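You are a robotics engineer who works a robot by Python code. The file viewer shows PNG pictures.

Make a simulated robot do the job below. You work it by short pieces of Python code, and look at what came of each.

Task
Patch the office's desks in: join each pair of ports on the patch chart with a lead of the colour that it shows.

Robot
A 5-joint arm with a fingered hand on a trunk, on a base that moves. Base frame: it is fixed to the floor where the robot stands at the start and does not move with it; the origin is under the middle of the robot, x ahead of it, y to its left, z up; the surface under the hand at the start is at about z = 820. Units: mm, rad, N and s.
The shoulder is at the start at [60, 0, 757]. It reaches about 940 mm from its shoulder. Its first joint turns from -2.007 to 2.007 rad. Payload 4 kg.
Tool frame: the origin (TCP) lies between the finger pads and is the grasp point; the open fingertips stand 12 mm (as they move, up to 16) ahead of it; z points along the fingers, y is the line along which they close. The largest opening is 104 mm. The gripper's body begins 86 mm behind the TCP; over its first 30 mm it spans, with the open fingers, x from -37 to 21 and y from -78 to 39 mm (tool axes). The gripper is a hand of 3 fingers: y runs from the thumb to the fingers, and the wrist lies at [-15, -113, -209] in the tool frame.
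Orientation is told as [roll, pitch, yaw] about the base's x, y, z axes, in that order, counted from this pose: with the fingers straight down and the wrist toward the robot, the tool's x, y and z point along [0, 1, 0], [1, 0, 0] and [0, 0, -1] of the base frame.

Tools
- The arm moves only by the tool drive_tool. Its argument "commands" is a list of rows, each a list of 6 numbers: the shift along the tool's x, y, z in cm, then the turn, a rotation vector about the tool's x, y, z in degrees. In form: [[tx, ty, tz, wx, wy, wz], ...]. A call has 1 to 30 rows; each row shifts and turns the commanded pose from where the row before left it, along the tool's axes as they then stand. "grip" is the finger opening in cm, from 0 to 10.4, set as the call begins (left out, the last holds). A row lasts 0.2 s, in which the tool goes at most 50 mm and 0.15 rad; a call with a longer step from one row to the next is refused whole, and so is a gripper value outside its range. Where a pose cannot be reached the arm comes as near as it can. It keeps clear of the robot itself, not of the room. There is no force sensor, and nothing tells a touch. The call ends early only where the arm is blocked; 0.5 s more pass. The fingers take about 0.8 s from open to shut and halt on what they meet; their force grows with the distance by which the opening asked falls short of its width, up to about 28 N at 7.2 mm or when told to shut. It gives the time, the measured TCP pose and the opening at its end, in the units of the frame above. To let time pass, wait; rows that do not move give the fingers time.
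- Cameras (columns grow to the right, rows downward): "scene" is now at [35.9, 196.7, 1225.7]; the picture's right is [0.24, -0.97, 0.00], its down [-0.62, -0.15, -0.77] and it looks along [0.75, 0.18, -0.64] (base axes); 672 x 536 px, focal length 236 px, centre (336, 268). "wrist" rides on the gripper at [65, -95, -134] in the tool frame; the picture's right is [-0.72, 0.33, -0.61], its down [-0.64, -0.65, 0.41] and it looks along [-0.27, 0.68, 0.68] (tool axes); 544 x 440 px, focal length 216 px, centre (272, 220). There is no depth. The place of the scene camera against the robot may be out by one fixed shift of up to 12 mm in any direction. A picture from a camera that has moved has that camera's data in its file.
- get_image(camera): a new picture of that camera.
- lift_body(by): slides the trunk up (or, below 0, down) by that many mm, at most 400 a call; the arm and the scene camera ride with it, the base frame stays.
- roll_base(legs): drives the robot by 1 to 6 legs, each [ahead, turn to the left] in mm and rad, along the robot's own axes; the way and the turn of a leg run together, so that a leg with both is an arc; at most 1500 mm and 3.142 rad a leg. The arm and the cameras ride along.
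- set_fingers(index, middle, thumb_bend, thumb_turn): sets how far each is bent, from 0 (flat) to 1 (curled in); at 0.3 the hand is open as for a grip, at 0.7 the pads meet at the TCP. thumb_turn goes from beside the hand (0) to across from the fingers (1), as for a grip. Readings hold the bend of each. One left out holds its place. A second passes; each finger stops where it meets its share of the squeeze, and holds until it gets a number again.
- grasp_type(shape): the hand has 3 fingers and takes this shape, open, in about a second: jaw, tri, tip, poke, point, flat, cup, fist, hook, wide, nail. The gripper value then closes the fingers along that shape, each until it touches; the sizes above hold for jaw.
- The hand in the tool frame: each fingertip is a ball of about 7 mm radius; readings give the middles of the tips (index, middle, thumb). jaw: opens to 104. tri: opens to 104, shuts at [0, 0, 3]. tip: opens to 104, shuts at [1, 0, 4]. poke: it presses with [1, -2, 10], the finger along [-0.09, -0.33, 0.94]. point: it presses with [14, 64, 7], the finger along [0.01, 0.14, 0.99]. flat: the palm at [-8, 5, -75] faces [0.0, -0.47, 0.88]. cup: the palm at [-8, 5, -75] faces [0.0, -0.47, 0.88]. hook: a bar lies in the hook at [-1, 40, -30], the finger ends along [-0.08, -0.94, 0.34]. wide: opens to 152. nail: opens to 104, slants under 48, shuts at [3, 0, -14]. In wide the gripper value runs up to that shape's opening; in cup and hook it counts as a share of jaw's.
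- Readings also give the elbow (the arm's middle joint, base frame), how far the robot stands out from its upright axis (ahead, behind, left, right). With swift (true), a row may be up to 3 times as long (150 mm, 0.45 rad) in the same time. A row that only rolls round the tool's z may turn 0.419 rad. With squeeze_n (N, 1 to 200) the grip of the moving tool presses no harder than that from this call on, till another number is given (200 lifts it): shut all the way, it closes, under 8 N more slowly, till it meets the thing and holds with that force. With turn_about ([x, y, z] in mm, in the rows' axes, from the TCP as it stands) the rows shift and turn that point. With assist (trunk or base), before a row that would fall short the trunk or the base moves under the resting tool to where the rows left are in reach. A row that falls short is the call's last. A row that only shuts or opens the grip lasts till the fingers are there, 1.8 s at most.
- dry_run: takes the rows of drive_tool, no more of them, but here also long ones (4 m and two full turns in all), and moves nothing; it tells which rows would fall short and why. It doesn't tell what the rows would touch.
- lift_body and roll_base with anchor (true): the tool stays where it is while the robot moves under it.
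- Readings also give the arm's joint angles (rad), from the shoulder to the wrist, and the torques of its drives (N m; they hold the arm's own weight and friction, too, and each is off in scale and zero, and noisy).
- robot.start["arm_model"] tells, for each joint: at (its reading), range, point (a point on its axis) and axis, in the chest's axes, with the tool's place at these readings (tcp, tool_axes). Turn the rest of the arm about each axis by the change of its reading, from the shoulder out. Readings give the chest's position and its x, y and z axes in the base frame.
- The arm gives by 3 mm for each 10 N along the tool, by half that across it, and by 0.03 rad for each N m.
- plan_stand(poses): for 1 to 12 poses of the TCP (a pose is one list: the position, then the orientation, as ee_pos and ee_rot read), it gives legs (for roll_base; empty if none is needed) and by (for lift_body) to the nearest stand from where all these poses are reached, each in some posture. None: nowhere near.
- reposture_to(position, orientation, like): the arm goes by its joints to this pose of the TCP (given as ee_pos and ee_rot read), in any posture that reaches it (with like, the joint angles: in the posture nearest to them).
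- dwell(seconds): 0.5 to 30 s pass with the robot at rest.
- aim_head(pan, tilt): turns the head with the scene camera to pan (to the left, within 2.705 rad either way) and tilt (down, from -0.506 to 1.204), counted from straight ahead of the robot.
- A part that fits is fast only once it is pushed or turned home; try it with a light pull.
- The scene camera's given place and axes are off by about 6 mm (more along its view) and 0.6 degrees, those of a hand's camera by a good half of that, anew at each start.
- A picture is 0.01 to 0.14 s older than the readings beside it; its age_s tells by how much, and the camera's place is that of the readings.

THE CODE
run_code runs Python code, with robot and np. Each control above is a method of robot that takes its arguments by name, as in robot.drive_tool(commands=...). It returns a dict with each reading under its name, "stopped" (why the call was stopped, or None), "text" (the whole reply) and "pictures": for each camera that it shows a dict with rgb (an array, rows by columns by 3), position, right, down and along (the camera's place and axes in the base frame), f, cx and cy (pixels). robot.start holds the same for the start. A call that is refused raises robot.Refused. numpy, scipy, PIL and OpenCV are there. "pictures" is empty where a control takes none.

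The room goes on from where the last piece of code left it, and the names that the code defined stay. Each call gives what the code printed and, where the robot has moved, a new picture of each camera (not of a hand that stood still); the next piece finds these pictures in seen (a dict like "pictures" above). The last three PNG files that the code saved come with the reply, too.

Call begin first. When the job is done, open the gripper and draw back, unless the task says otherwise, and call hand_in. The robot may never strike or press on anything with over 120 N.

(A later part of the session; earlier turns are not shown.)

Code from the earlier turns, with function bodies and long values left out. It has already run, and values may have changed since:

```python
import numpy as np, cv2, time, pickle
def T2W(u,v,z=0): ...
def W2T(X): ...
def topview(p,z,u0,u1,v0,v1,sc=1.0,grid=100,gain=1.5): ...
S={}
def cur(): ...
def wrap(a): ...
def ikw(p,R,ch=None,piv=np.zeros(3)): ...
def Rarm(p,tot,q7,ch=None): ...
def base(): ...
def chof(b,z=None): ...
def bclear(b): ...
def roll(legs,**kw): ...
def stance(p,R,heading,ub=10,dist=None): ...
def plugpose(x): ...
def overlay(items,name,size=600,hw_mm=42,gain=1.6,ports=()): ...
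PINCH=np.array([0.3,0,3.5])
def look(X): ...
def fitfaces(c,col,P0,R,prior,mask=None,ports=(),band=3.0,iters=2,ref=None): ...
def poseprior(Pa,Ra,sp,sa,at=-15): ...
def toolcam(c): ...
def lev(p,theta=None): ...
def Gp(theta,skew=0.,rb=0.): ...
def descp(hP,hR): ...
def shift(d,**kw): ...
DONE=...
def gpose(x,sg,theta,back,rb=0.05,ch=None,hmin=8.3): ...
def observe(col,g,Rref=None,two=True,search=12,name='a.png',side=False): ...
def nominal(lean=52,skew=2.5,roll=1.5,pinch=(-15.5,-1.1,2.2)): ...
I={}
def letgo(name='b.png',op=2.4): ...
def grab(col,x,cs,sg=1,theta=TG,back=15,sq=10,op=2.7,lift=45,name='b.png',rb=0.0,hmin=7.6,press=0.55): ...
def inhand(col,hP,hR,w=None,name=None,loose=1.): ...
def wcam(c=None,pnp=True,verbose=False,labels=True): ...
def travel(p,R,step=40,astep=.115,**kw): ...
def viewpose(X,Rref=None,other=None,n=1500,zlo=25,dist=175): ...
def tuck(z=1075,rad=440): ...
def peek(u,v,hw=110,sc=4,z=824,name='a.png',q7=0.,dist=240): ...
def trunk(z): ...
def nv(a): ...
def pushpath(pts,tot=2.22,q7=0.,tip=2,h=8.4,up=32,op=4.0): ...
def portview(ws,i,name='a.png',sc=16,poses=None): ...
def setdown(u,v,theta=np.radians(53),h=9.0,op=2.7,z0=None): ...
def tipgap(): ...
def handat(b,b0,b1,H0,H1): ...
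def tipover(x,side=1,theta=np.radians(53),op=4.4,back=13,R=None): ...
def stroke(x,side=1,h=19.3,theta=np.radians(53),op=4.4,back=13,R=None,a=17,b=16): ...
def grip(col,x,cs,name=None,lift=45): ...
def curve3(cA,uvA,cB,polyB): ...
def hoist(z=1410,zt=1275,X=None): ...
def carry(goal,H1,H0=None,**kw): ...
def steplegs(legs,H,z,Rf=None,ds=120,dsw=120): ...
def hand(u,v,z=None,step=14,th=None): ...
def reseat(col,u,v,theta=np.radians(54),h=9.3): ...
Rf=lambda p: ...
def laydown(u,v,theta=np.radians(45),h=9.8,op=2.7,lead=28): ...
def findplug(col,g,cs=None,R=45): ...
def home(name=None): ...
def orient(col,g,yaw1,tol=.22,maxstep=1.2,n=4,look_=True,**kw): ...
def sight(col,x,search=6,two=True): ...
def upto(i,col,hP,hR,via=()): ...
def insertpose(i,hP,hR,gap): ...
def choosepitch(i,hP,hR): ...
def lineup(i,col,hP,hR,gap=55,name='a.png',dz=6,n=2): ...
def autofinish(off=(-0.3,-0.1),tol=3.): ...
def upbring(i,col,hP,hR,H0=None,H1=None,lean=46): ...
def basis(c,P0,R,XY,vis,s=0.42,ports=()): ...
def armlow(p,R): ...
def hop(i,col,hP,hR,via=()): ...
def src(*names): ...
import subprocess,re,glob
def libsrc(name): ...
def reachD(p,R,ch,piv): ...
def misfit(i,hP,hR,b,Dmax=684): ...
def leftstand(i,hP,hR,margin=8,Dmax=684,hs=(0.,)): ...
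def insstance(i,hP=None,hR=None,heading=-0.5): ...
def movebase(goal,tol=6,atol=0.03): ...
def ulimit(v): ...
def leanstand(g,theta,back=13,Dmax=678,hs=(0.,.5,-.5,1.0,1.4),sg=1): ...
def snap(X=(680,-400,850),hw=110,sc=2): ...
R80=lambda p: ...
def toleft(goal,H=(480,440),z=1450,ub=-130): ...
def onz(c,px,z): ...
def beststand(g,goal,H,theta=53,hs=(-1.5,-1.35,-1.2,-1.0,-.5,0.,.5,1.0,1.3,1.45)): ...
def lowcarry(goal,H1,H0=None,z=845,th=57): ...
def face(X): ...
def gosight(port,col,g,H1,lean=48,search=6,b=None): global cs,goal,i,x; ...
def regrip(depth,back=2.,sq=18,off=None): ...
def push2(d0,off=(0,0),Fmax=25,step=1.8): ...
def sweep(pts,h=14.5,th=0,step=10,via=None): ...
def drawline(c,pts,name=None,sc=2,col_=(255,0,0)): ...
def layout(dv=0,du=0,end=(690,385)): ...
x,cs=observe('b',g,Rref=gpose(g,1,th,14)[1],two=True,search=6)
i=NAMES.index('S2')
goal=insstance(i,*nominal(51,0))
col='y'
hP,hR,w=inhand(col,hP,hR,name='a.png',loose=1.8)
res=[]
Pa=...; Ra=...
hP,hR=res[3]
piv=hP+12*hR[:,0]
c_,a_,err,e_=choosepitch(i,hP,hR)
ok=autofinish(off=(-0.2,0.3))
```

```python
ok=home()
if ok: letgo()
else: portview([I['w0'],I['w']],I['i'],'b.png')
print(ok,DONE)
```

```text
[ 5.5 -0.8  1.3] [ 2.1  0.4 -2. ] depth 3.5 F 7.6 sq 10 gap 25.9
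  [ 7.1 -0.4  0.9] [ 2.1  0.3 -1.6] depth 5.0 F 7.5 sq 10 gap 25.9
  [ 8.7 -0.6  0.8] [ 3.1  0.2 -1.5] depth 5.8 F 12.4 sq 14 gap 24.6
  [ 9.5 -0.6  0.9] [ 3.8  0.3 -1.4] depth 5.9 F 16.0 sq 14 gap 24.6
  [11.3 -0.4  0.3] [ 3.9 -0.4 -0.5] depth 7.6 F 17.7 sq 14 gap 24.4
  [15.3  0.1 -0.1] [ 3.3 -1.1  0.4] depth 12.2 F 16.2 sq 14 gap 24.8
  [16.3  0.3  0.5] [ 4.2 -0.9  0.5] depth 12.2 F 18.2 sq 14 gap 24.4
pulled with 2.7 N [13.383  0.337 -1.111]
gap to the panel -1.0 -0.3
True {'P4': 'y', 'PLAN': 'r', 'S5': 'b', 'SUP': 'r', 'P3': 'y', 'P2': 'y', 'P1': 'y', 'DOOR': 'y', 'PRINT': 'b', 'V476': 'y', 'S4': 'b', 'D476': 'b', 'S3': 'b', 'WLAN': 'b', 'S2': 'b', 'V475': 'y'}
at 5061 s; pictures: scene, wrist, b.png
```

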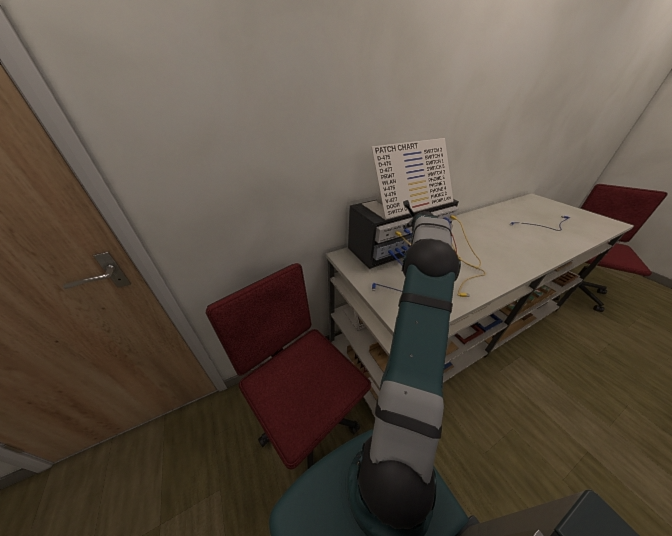

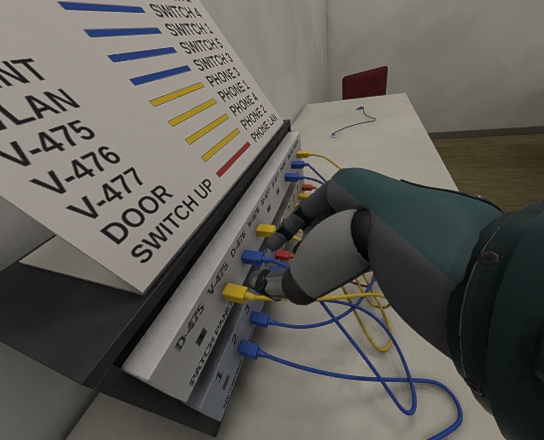

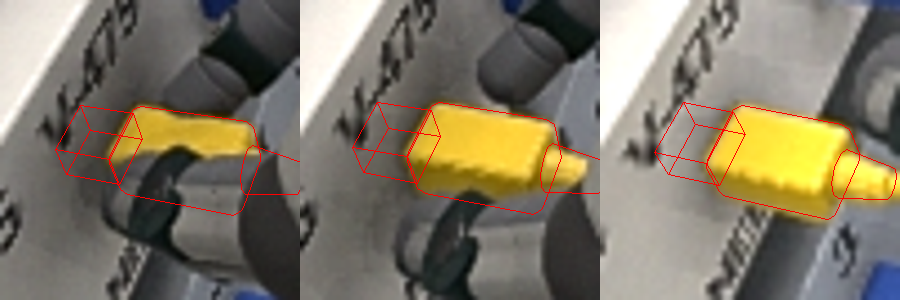

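```python
shift([-30,0,50]);tuck();trunk(975);tuck();movebase([-20,560,-0.9]);face((430,160))
x=orient('y',[422,150,np.radians(245)],np.radians(105),maxstep=1.3)
print(x[:2],np.degrees(x[2]))
```

```text
found [423.314 148.961] 238.5896174272668 [np.float64(0.17), np.float64(0.17), np.float64(0.17), np.float64(0.17), np.float64(0.4)]
tip at [442.79  143.396 830.412] wrist -0.13
found [411.137 189.57 ] 165.9598279268172 [np.float64(0.13)]
tip at [411.581 168.021 830.257] wrist 0.10
found [441.47  216.635] 109.64547451064196 [np.float64(0.08)]
[441.47  216.635] 109.64547451064196
at 5107 s; pictures: scene, wrist, b.png, a.png
```

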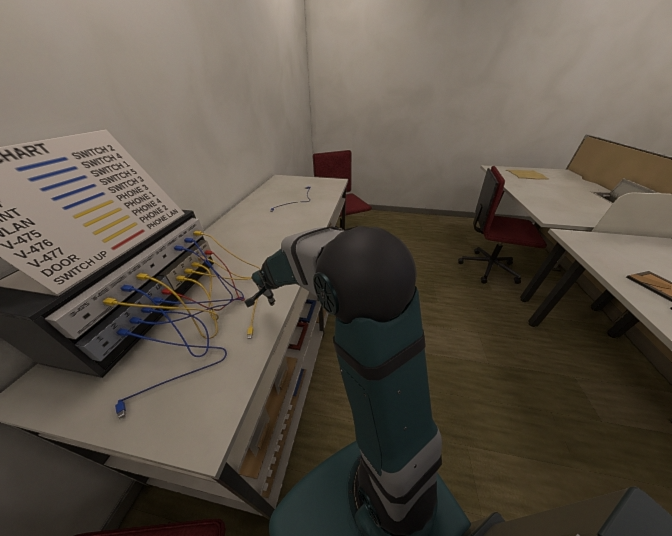

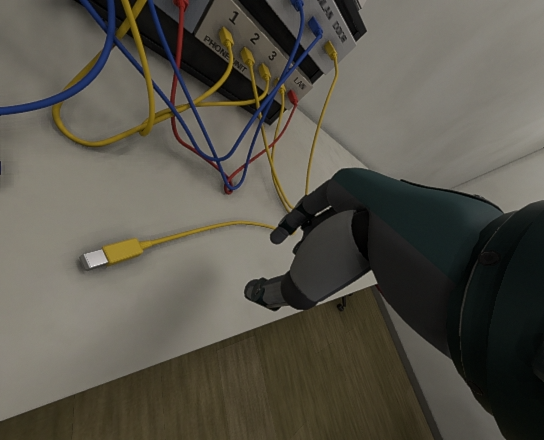

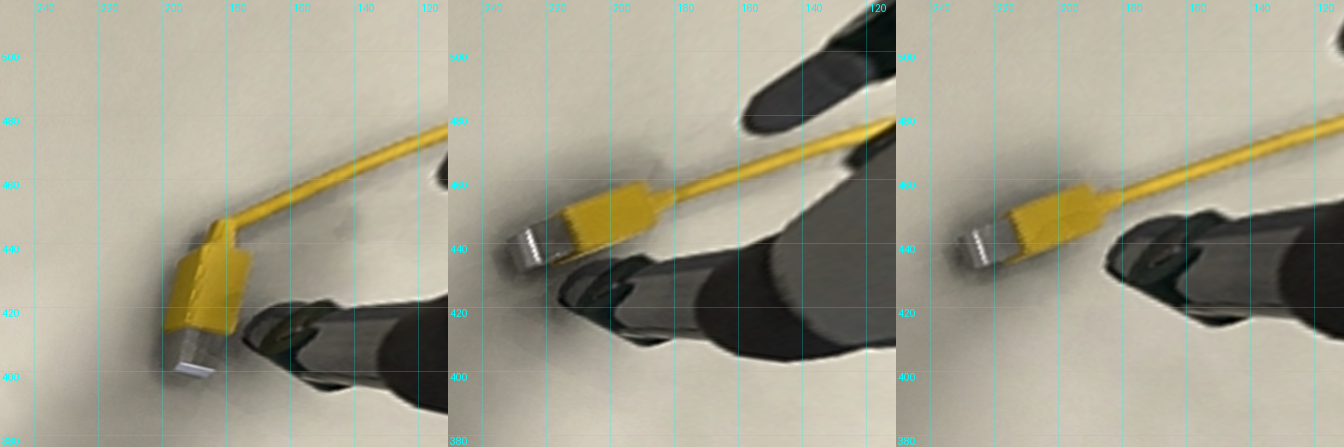

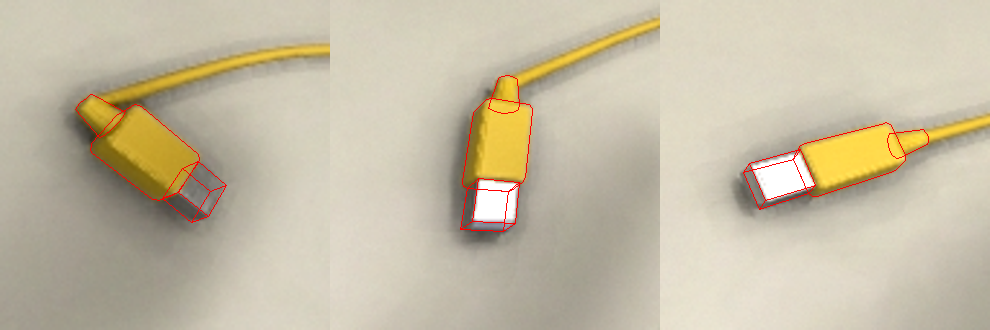

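```python
ce=x[:2]-8*nv(x[2]);w,w2=pushpath([ce+[-22,-5],ce+[-5,0],ce+[10,3],ce+[22,4]])
vp=viewpose(T2W(475,215,826),Rarm(T2W(475,215,866),2.3,0),dist=200);travel(*vp[:2]);w=wcam();x=findplug('y',[478,221,np.radians(100)],[w],R=21)
topview(w,824,380,620,100,340,4,20,1.5).save('a.png')
```

```text
tip at [421.341 204.357 830.245] wrist 0.16
found [483.234 223.185] 94.40094431649892 [np.float64(0.1)]
at 5118 s; pictures: scene, wrist, a.png
```

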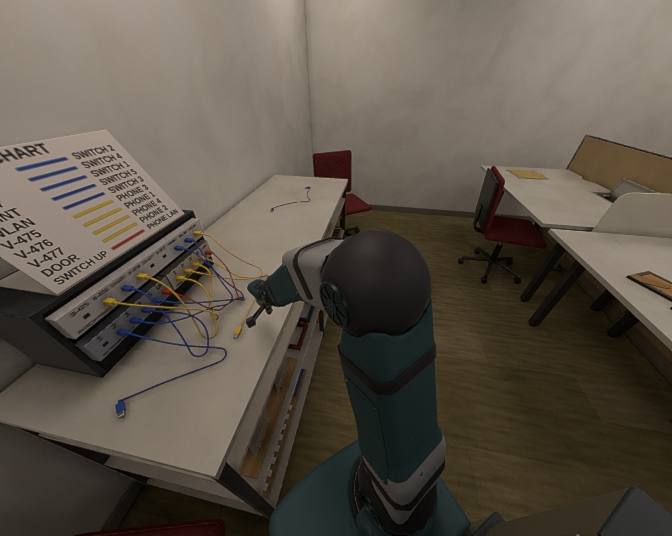

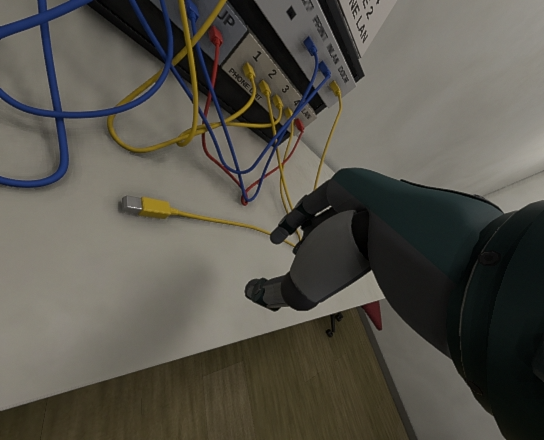

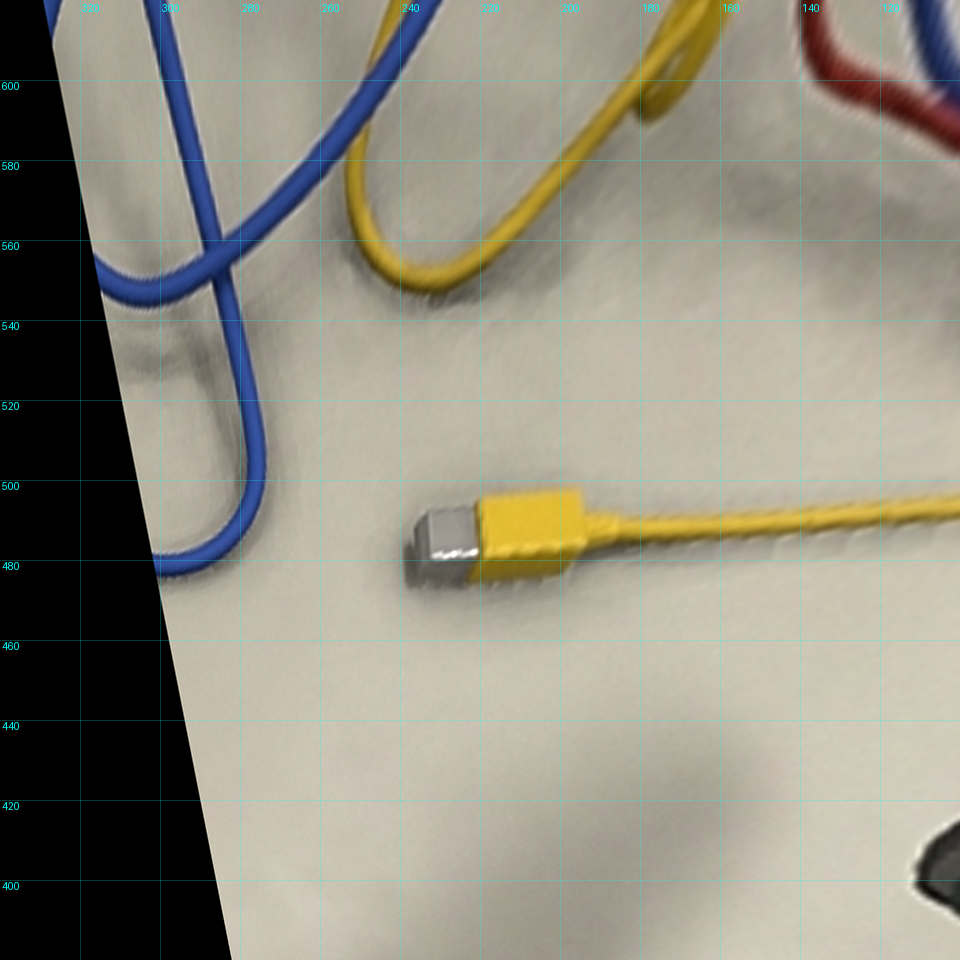

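```python
t=open('/workdir/runs/start0/lib5.py').read();m=re.search(r'^def planbase\(.*?(?=^\S)',t+'\n#',flags=re.S|re.M).group(0)
RMIN=[490]
exec(m.replace('300<r_<860','min(RMIN[0],np.linalg.norm(np.array(H0[:2])-shoulder(b0))-15,np.linalg.norm(np.array(H1[:2])-shoulder(goal))-15)<r_<860'),globals())
col='y';gosight('V477',col,x,(500,170),lean=49)
```

```text
goal [ 50.    702.056  -0.5  ]
[  15.   -480.32    1.45] [[-50.0, 0.0], [0.0, 0.22], [667.52, 0.0], [0.0, -3.15], [-667.17, 0.0], [0.0, 0.97], [200.0, 0.0]]
plug [482.9 223. ] yaw 95.3 lift 0.1 pitch 1.1 roll 4.5 rms 0.09
[(np.float64(0.091), 4), (np.float64(0.103), 111), (np.float64(0.103), -30), (np.float64(0.149), 67)]
[482.9 223. ] yaw 95.3 lift 0.1 pitch 1.1 roll 4.5 skew -3.2
at 5143 s; pictures: scene, wrist, a.png
```

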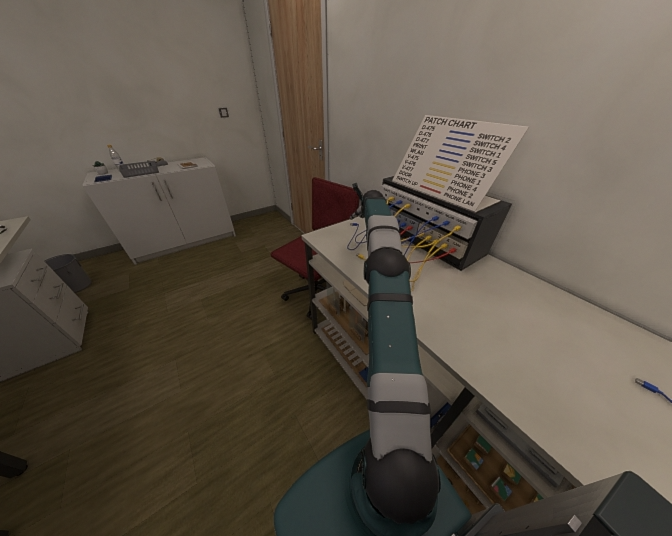

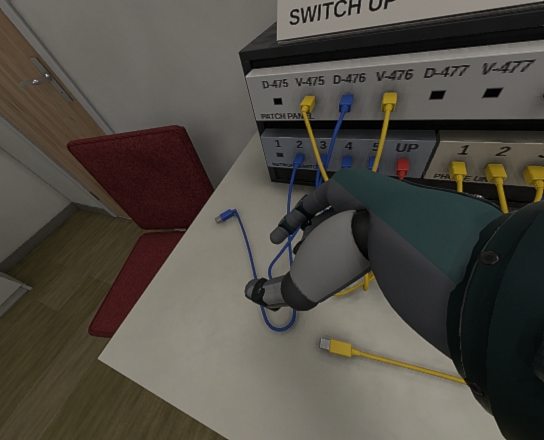

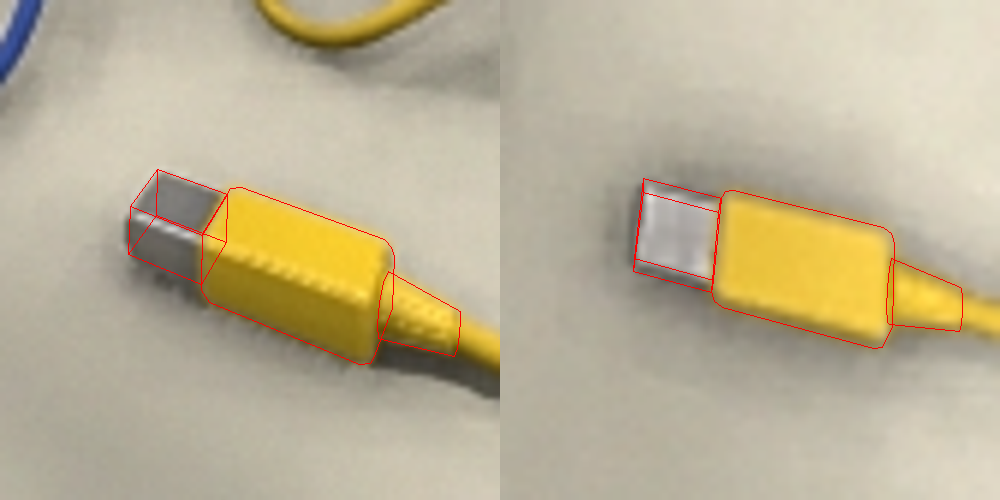

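```python
x[5]*=.3
hP,hR=grip(col,x,cs,lift=14)
lowcarry(goal,(480,150),(478,190))
hand(490,150,850,step=12,th=57)
hP,hR,w=inhand(col,hP,hR,name='a.png');print(tipgap())
look(T2W(500,250,820))
```

```text
skew -1.9 q [ 0.557  0.888  1.443 -0.255  1.179]
before closing: pinch [-16.    -0.01   2.98] skew -2.3 roll 3.4 lean 53.5 wrist 1.1
opening 13.1 [[1.4, 10.8, 3.4], [0.1, -14.6, 2.2]]
in hand: pinch [-17.01  -1.61   3.08] skew -0.4 roll 1.2 lean 53.7 rms 15 | prior pinch [-15.95  -1.38   2.98] skew -0.2 roll 3.4 lean 53.5
Traceback (most recent call last):
  File "code299", line 3, in <module>
    lowcarry(goal,(480,150),(478,190))
    ~~~~~~~~^^^^^^^^^^^^^^^^^^^^^^^^^^
  File "code242", line 3, in lowcarry
    hand(*H0,z,step=10,th=th);carry(goal,H1,H0,z=z,Rf=lambda p:lev(p,np.radians(th)),ds=95,dsw=110);print(base(),bclear(base()))
                              ~~~~~^^^^^^^^^^^^^^^^^^^^^^^^^^^^^^^^^^^^^^^^^^^^^^^^^^^^^^^^^^^^^^^^
  File "code163", line 4, in carry
    try: return _carry(goal,H1,H0,**kw)
                ~~~~~~^^^^^^^^^^^^^^^^^
ValueError: no base plan
at 5154 s; pictures: scene, wrist, b.png
```

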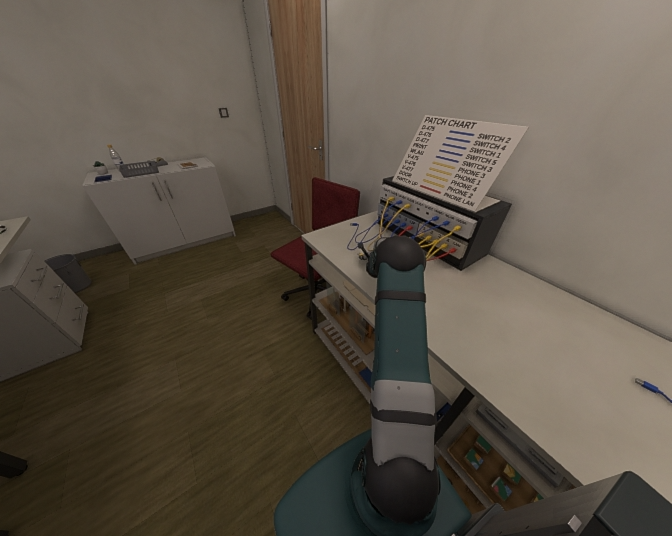

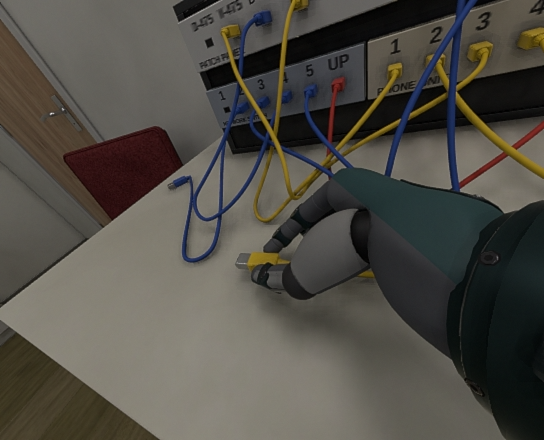

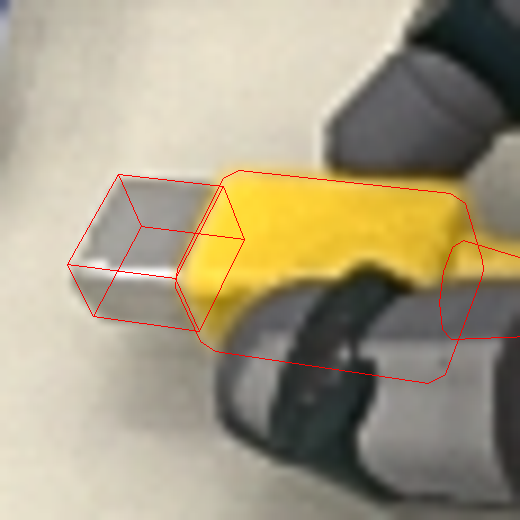

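```python
R57=lambda p:lev(p,np.radians(57))
def goline(P,H,z,rev=False,Rf=R57,ds=95,dsw=110):
    b=base();e=np.array(P[:2],float)-b[:2]
    if rev: e=-e
    h=np.arctan2(e[1],e[0]);a=h-b[2]
    steplegs([(0,a)],H,z,Rf=Rf,dsw=dsw);b=base();a=wrap(h-b[2])
    if abs(a)>.015: roll([(0,a)]);b=base()
    steplegs([((np.array(P[:2])-b[:2])@nv(b[2]),0)],H,z,Rf=Rf,ds=ds);print(base(),tipgap())
goline((-70,174),(485,175),845)
goline(goal[:2]-180*nv(goal[2]),(485,160),845,rev=True)
goline(goal[:2],(485,155),845)
print(base(),goal,bclear(base()))
hand(490,150,850,step=12,th=57)
hP,hR,w=inhand(col,hP,hR,name='a.png');print(tipgap())
look(T2W(500,250,820))
```

```text
[-71.579 172.134   1.707] 25.4
[-107.38   786.735   -1.513] 25.5
[ 48.858 702.191  -0.491] 25.5
[ 48.858 702.191  -0.491] [ 50.    702.056  -0.5  ] 18.131902538920144
in hand: pinch [-18.94  -1.18   3.19] skew -1.0 roll 2.6 lean 50.9 rms 17 | prior pinch [-15.96  -1.03   2.98] skew -0.2 roll 3.4 lean 53.5
25.5
at 5260 s; pictures: scene, wrist, a.png
```

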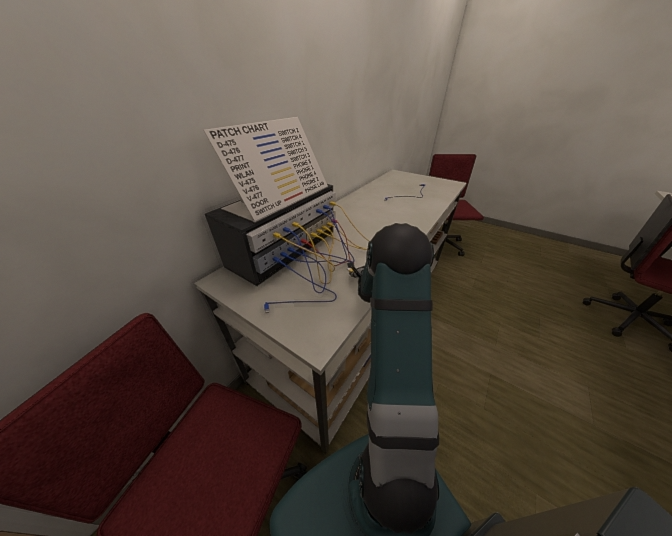

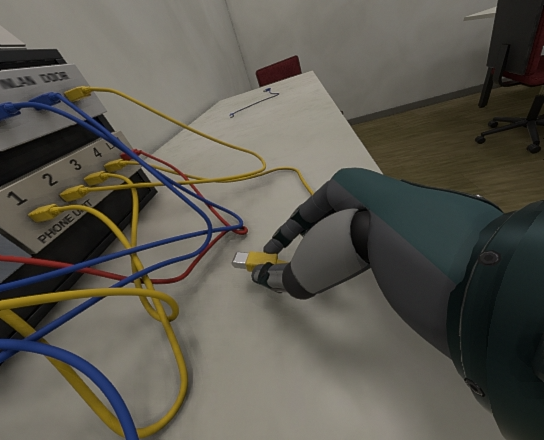

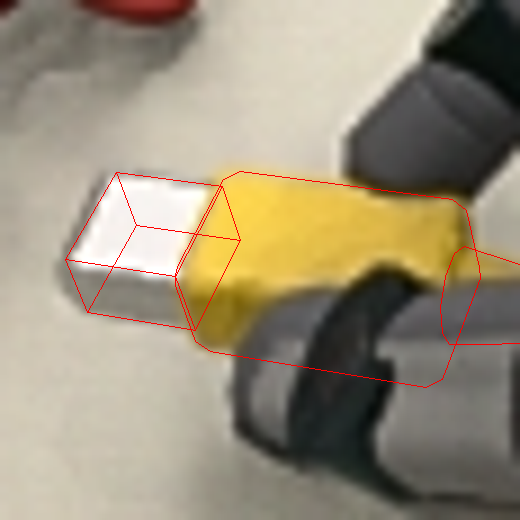

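```python
hand(485,135,905,step=14,th=68);trunk(1070)
hand(560,115,1045,step=18,th=74);hand(655,110,1030,step=16,th=60)
hP,hR,w=inhand(col,hP,hR);hP,hR=lineup(i,col,hP,hR,gap=42);print(tipgap())
```

```text
in hand: pinch [-18.66  -0.97   3.18] skew -1.3 roll 0.6 lean 46.2 rms 16 | prior pinch [-15.97  -0.88   2.98] skew -0.2 roll 3.4 lean 53.5
in hand: pinch [-18.58  -0.93   3.24] skew -1.4 roll 1.9 lean 44.7 rms 17 | prior pinch [-15.97  -0.88   2.98] skew -0.2 roll 3.4 lean 53.5
in hand: pinch [-18.6   -1.31   3.4 ] skew -1.1 roll 0.8 lean 44.1 rms 16 | prior pinch [-15.96  -1.03   2.98] skew -0.2 roll 3.4 lean 53.5
misfit 0.65 roll,pitch(down),yaw [ 0.7 -2.7  1.6] (array([0.293, 1.004, 0.88 , 0.264, 1.063]), True)
25.5
at 5268 s; pictures: scene, wrist, a.png
```

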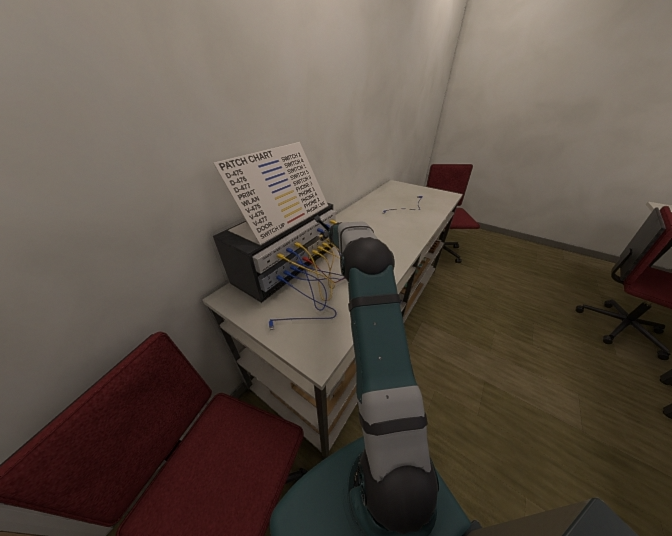

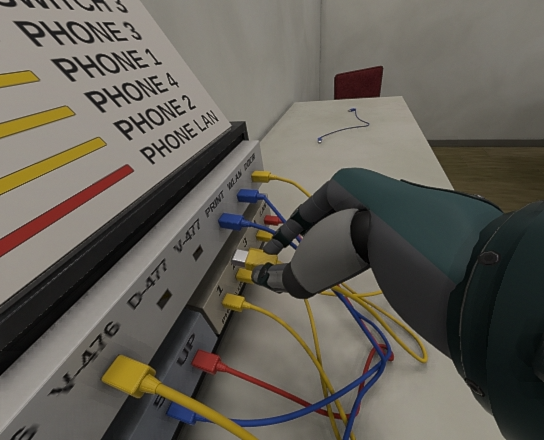

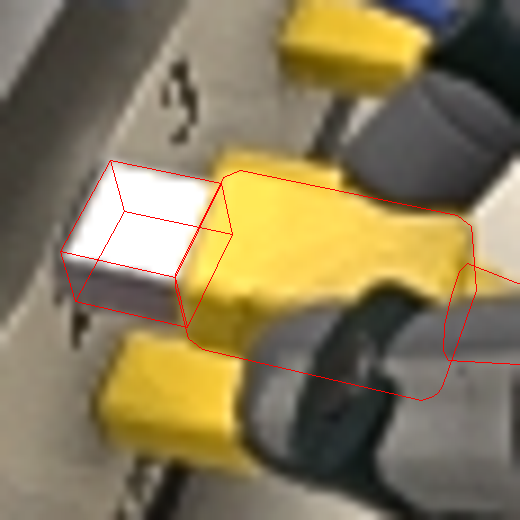

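```python
ok=autofinish(off=(-0.1,0.3));print(ok,DONE)
```

```text
near fit: pinch [-18.48  -1.28   3.32] skew -1.3 roll 0.1 lean 44.1 rms 17 tip moved [-0.12  0.02  0.08]
start [-2.662 -0.796  0.622] F 0.1 ports 7 opening 12.3
  [-1.273  0.127  0.557] [ 0.029 -0.    -0.055] depth -1.3 F -0.0
  [-0.033  0.277 -0.257] [0.656 0.014 0.249] depth -0.7 F 2.4
  [ 0.213 -0.39   1.168] [ 1.108  0.91  -2.147] depth -0.8 F 4.7
  [ 2.984 -0.107  0.547] [ 4.384  1.137 -2.132] depth -1.2 F 6.7
NOT IN
False {'P4': 'y', 'PLAN': 'r', 'S5': 'b', 'SUP': 'r', 'P3': 'y', 'P2': 'y', 'P1': 'y', 'DOOR': 'y', 'PRINT': 'b', 'V476': 'y', 'S4': 'b', 'D476': 'b', 'S3': 'b', 'WLAN': 'b', 'S2': 'b', 'V475': 'y'}
at 5278 s; pictures: scene, wrist, a.png, b.png
```

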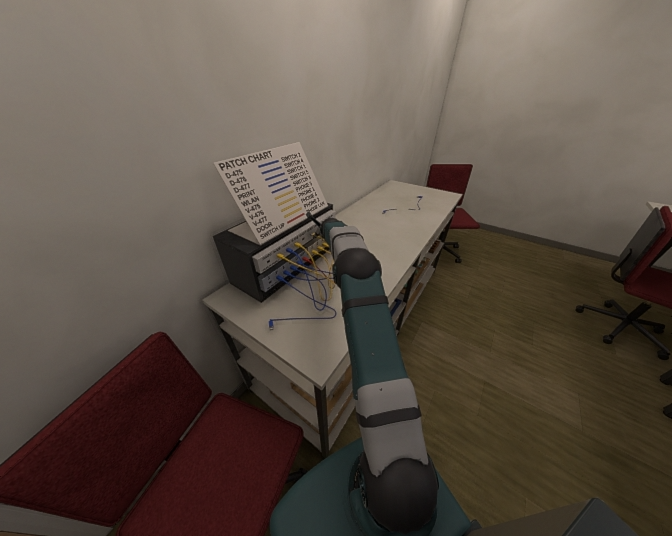

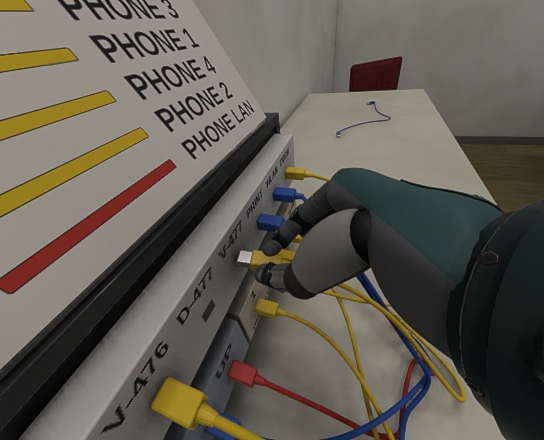

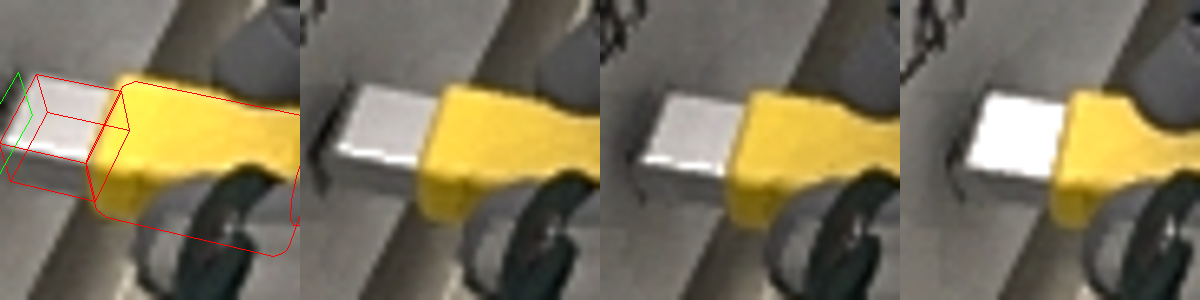

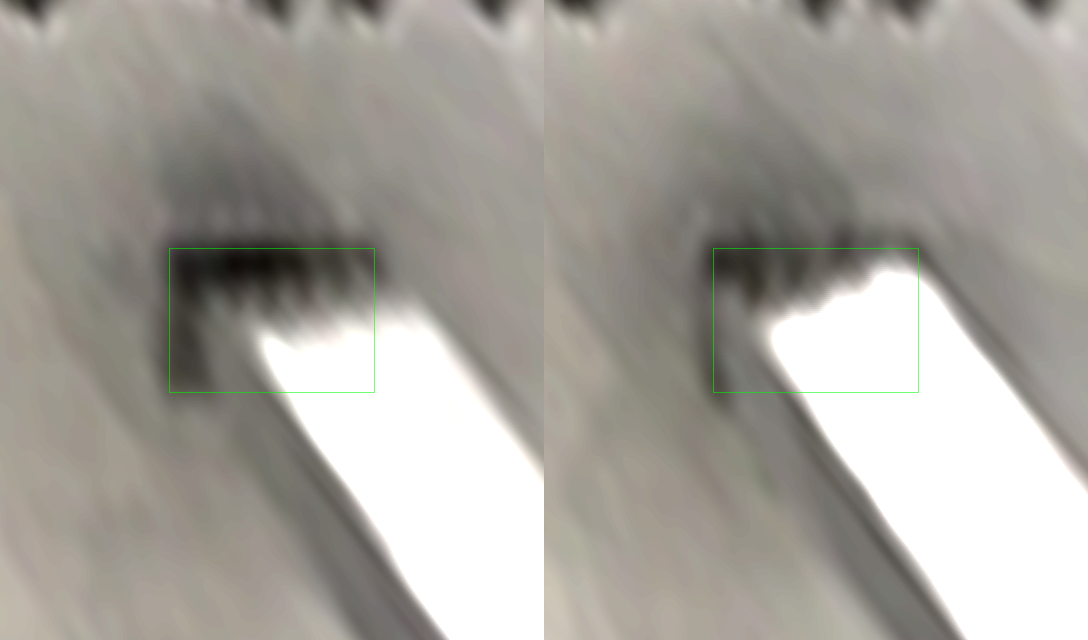

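```python
shift([-16,0,0]);print(tipgap())
hP,hR,w=inhand(col,I['hP'],I['hR'],name='a.png',loose=3)
```

```text
23.1
in hand: pinch [-17.02  -0.47   1.51] skew -9.2 roll 21.7 lean 53.2 rms 28 | prior pinch [-15.94  -1.63   2.98] skew -0.2 roll 3.4 lean 53.5
at 5279 s; pictures: scene, wrist, a.png
```

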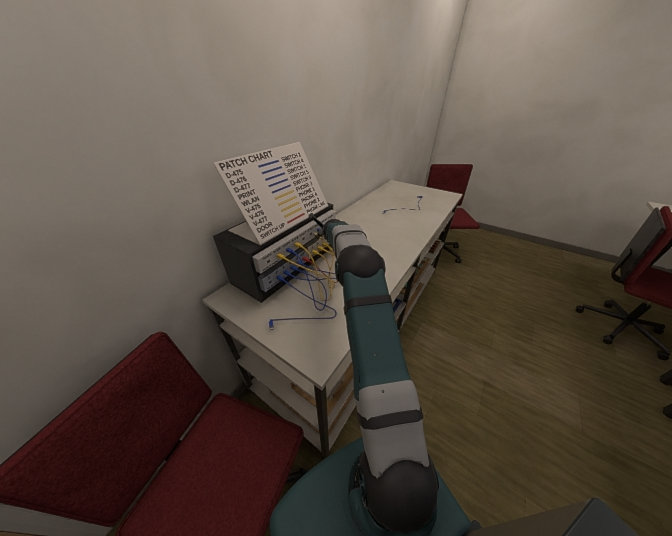

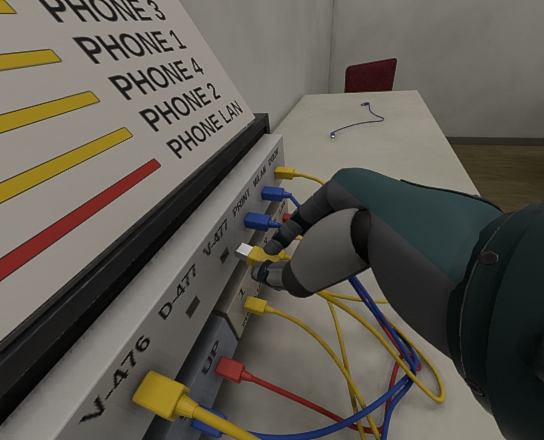

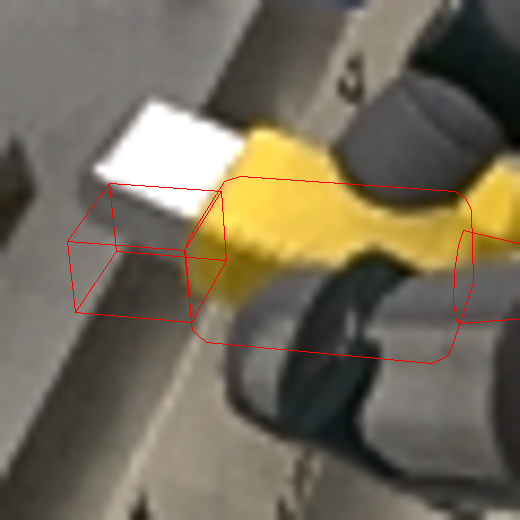

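```python
hand(640,108,1030,step=12,th=50);hand(540,120,1020,step=14,th=48);hand(470,140,960,step=14,th=45);trunk(1020);hand(465,145,930,step=14,th=45);trunk(975);print(tipgap())
g=laydown(478,150,theta=np.radians(35),lead=20);print(g)
peek(480,90,hw=160,sc=3,dist=260)
```

```text
22.1
[489.954 148.952  -0.087]
at 5299 s; pictures: scene, wrist, a.png
```

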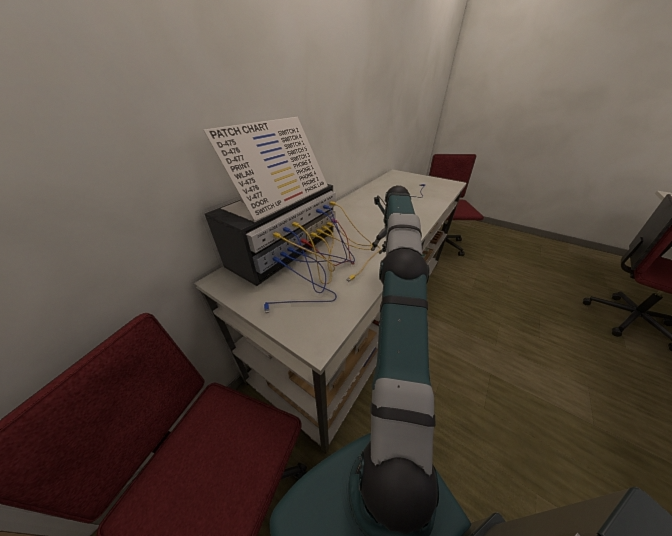

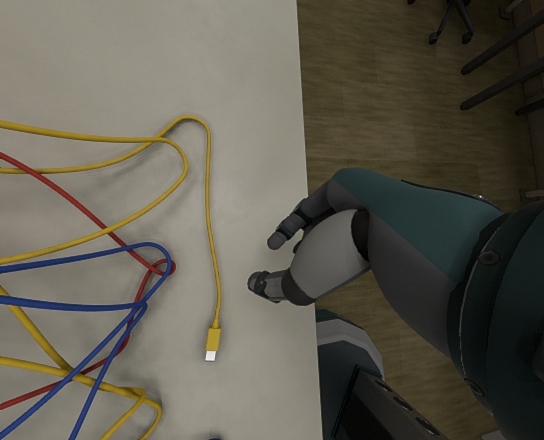

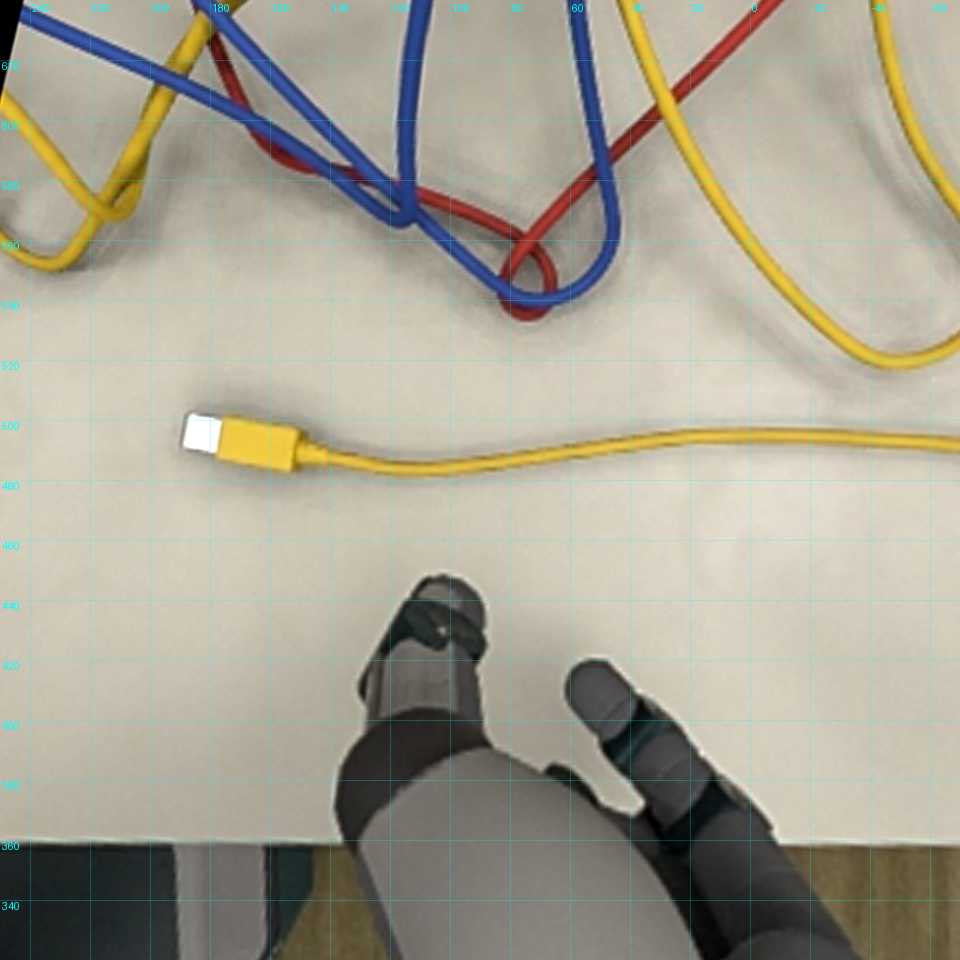

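```python
g=np.array([494,177,np.radians(80),0,0,0])
P0,Rp=plugpose(g);R=Rp@Gp(np.radians(54),.0,.015);p=P0-14*Rp[:,0]-R@PINCH
b,t_=stance(p,R,-1.2,ub=-25);print(b,t_,bclear(b),ikw(p,R,chof(b))[:2])
gosight('V477','y',g,None,lean=46,b=b)
```

```text
[ -25.    -200.136   -1.2  ] 436.49835421816664 50.919482527016896 (array([-1.841,  0.629,  1.999, -0.579,  1.146]), True)
goal [ 50.    731.734  -0.5  ]
SHORT row 4 (row 4: the arm would meet the robot's body; short by 5.0 mm and 0.017 rad)
SHORT row 1 (row 1: the arm would meet the robot's body; short by 20.0 mm and 0.07 rad)
SHORT row 1 (row 1: the arm would meet the robot's body; short by 14.0 mm and 0.052 rad)
goto off by [  -6.95  -126.761   85.604] 0.574
SHORT row 1 (row 1: the arm would meet the robot's body; short by 22.0 mm and 0.087 rad)
SHORT row 1 (row 1: the arm would meet the robot's body; short by 16.0 mm and 0.07 rad)
SHORT row 1 (row 1: the arm would meet the robot's body; short by 12.0 mm and 0.052 rad)
goto off by [  -6.95  -126.761   85.604] 0.574
plug [493.5 174.4] yaw 79.6 lift 0.8 pitch 3.6 roll -3.2 rms 0.10
[(np.float64(0.101), -3), (np.float64(0.113), 104), (np.float64(0.117), -22), (np.float64(0.118), 46)]
[493.5 174.4] yaw 79.6 lift 0.8 pitch 3.6 roll -3.2 skew -0.8
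at 5325 s; pictures: scene, wrist, a.png
```

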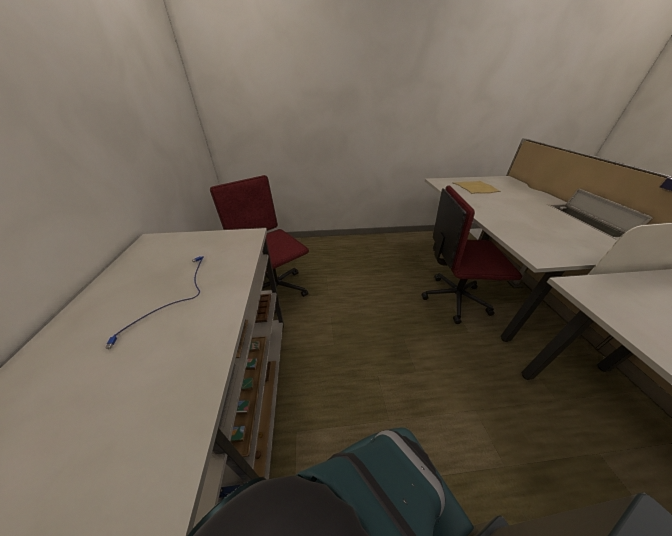

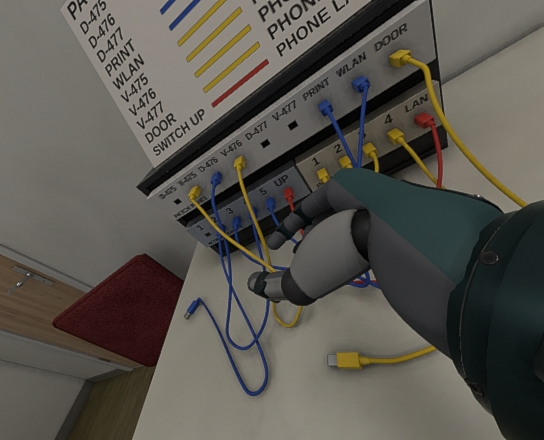

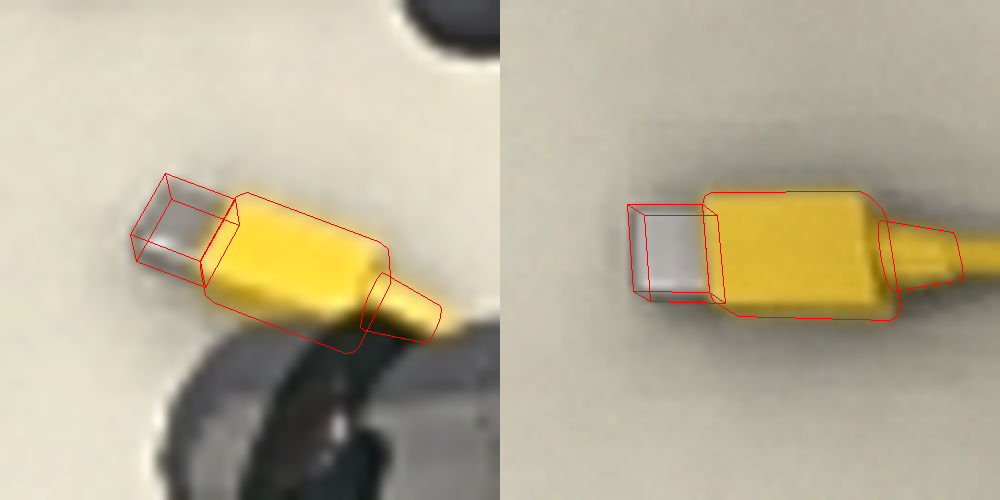

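```python
tuck();roll([(0,0.22)]);print(base())
x,cs=observe(col,x,Rref=gpose(x,1,np.radians(54),14)[1],search=4)
x[5]*=.3;print(np.degrees(gpose(x,1,np.radians(54),14,0.)[2]))
hP,hR=grab(col,x,cs,theta=np.radians(55),back=13,sq=11,name=None,press=1.15,hmin=7.3,lift=12);hP,hR,w=inhand(col,hP,hR,name='b.png');print(tipgap())
```

```text
[ -28.467 -188.382   -0.981]
plug [493.6 175. ] yaw 81.4 lift -0.1 pitch 4.6 roll -3.4 rms 0.11
-4.018446657605727
skew -4.3 q [-1.606  0.627  2.089 -0.739  1.223]
before closing: pinch [-12.88  -0.14   2.61] skew -4.3 roll -1.8 lean 54.4 wrist 0.72
opening 13.4 [[1.1, 11.6, 3.5], [1.5, -14.2, 2.9]]
in hand: pinch [-13.8   -0.65   3.  ] skew 0.2 roll -0.2 lean 57.5 rms 17 | prior pinch [-12.84  -0.63   2.61] skew -1.0 roll -1.8 lean 54.4
25.799999999999997
at 5344 s; pictures: scene, wrist, a.png, b.png
```

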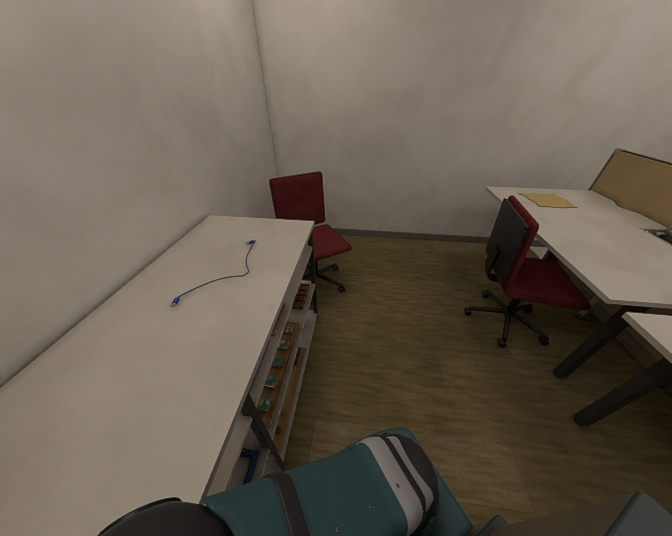

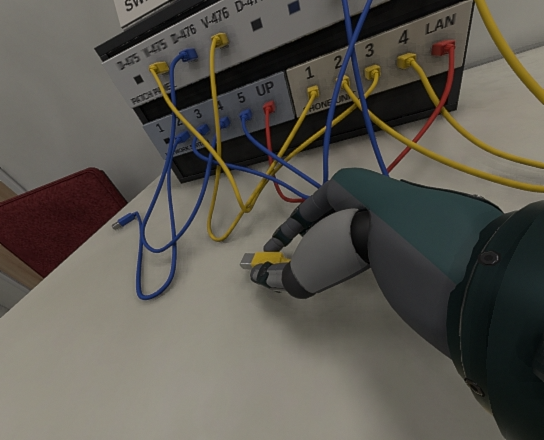

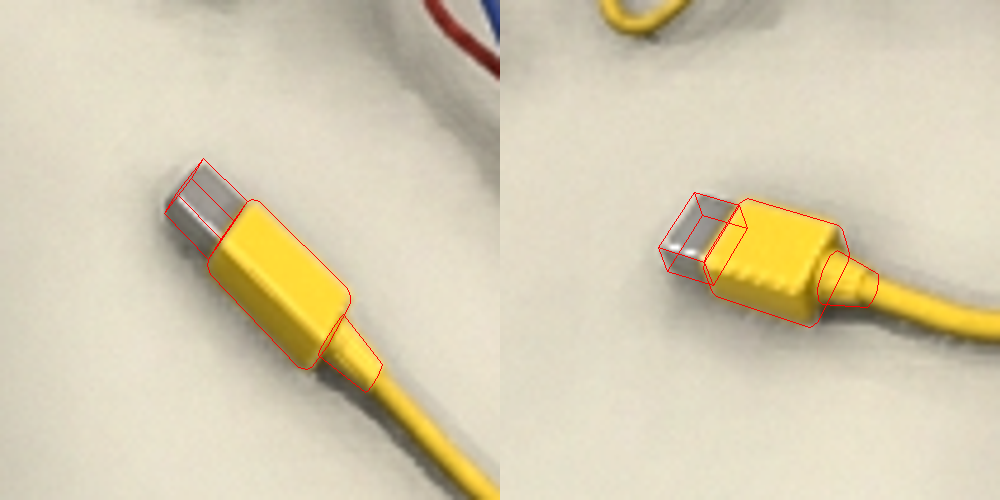

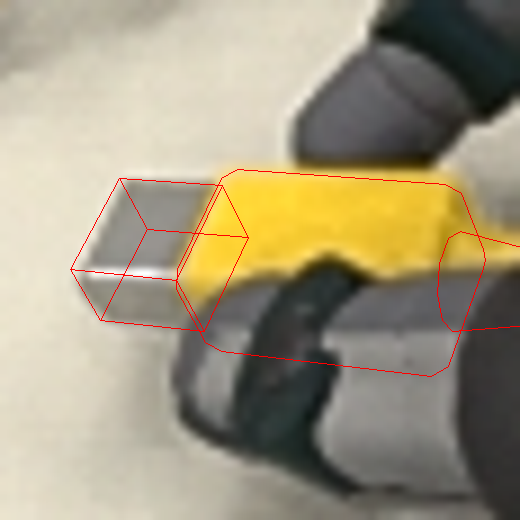

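```python
goal=insstance(i,*nominal(50,-2));print(goal);t0=S['time_s'];R59=lambda p:lev(p,np.radians(59))
steplegs([(-130,0)],(485,150),843,Rf=R59,ds=135)
goline(goal[:2]-150*nv(goal[2]),(480,150),843,rev=True,Rf=R59,ds=125,dsw=150)
goline(goal[:2],(480,150),843,Rf=R59,ds=125,dsw=160)
print(base(),goal,bclear(base()),S['time_s']-t0)
hP,hR,w=inhand(col,hP,hR,name='a.png',loose=1.6);print(tipgap())
```

```text
[ 50.   735.75  -0.5 ]
SHORT row 3 (row 3: the arm would meet the robot's body; short by 29.0 mm and 0.052 rad)
SHORT row 1 (row 1: the arm would meet the robot's body; short by 22.0 mm and 0.035 rad)
SHORT row 1 (row 1: the arm would meet the robot's body; short by 13.0 mm and 0.017 rad)
goto off by [ 44.058 -40.503  -0.2  ] 0.095
SHORT row 1 (row 1: the arm would meet the robot's body; short by 33.0 mm and 0.052 rad)
SHORT row 1 (row 1: the arm would meet the robot's body; short by 22.0 mm and 0.035 rad)
SHORT row 1 (row 1: the arm would meet the robot's body; short by 17.0 mm and 0.017 rad)
goto off by [ 53.867 -39.885  -0.7  ] 0.103
[-86.2   805.424  -1.585] 24.6
[ 50.411 736.506  -0.469] 24.700000000000003
[ 50.411 736.506  -0.469] [ 50.   735.75  -0.5 ] 22.095486808132137 51.80000000000018
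in hand: pinch [-14.24  -0.98   2.33] skew -3.7 roll 2.2 lean 51.9 rms 16 | prior pinch [-12.83  -0.87   2.61] skew -1.0 roll -1.8 lean 54.4
24.700000000000003
at 5396 s; pictures: scene, wrist, a.png
```

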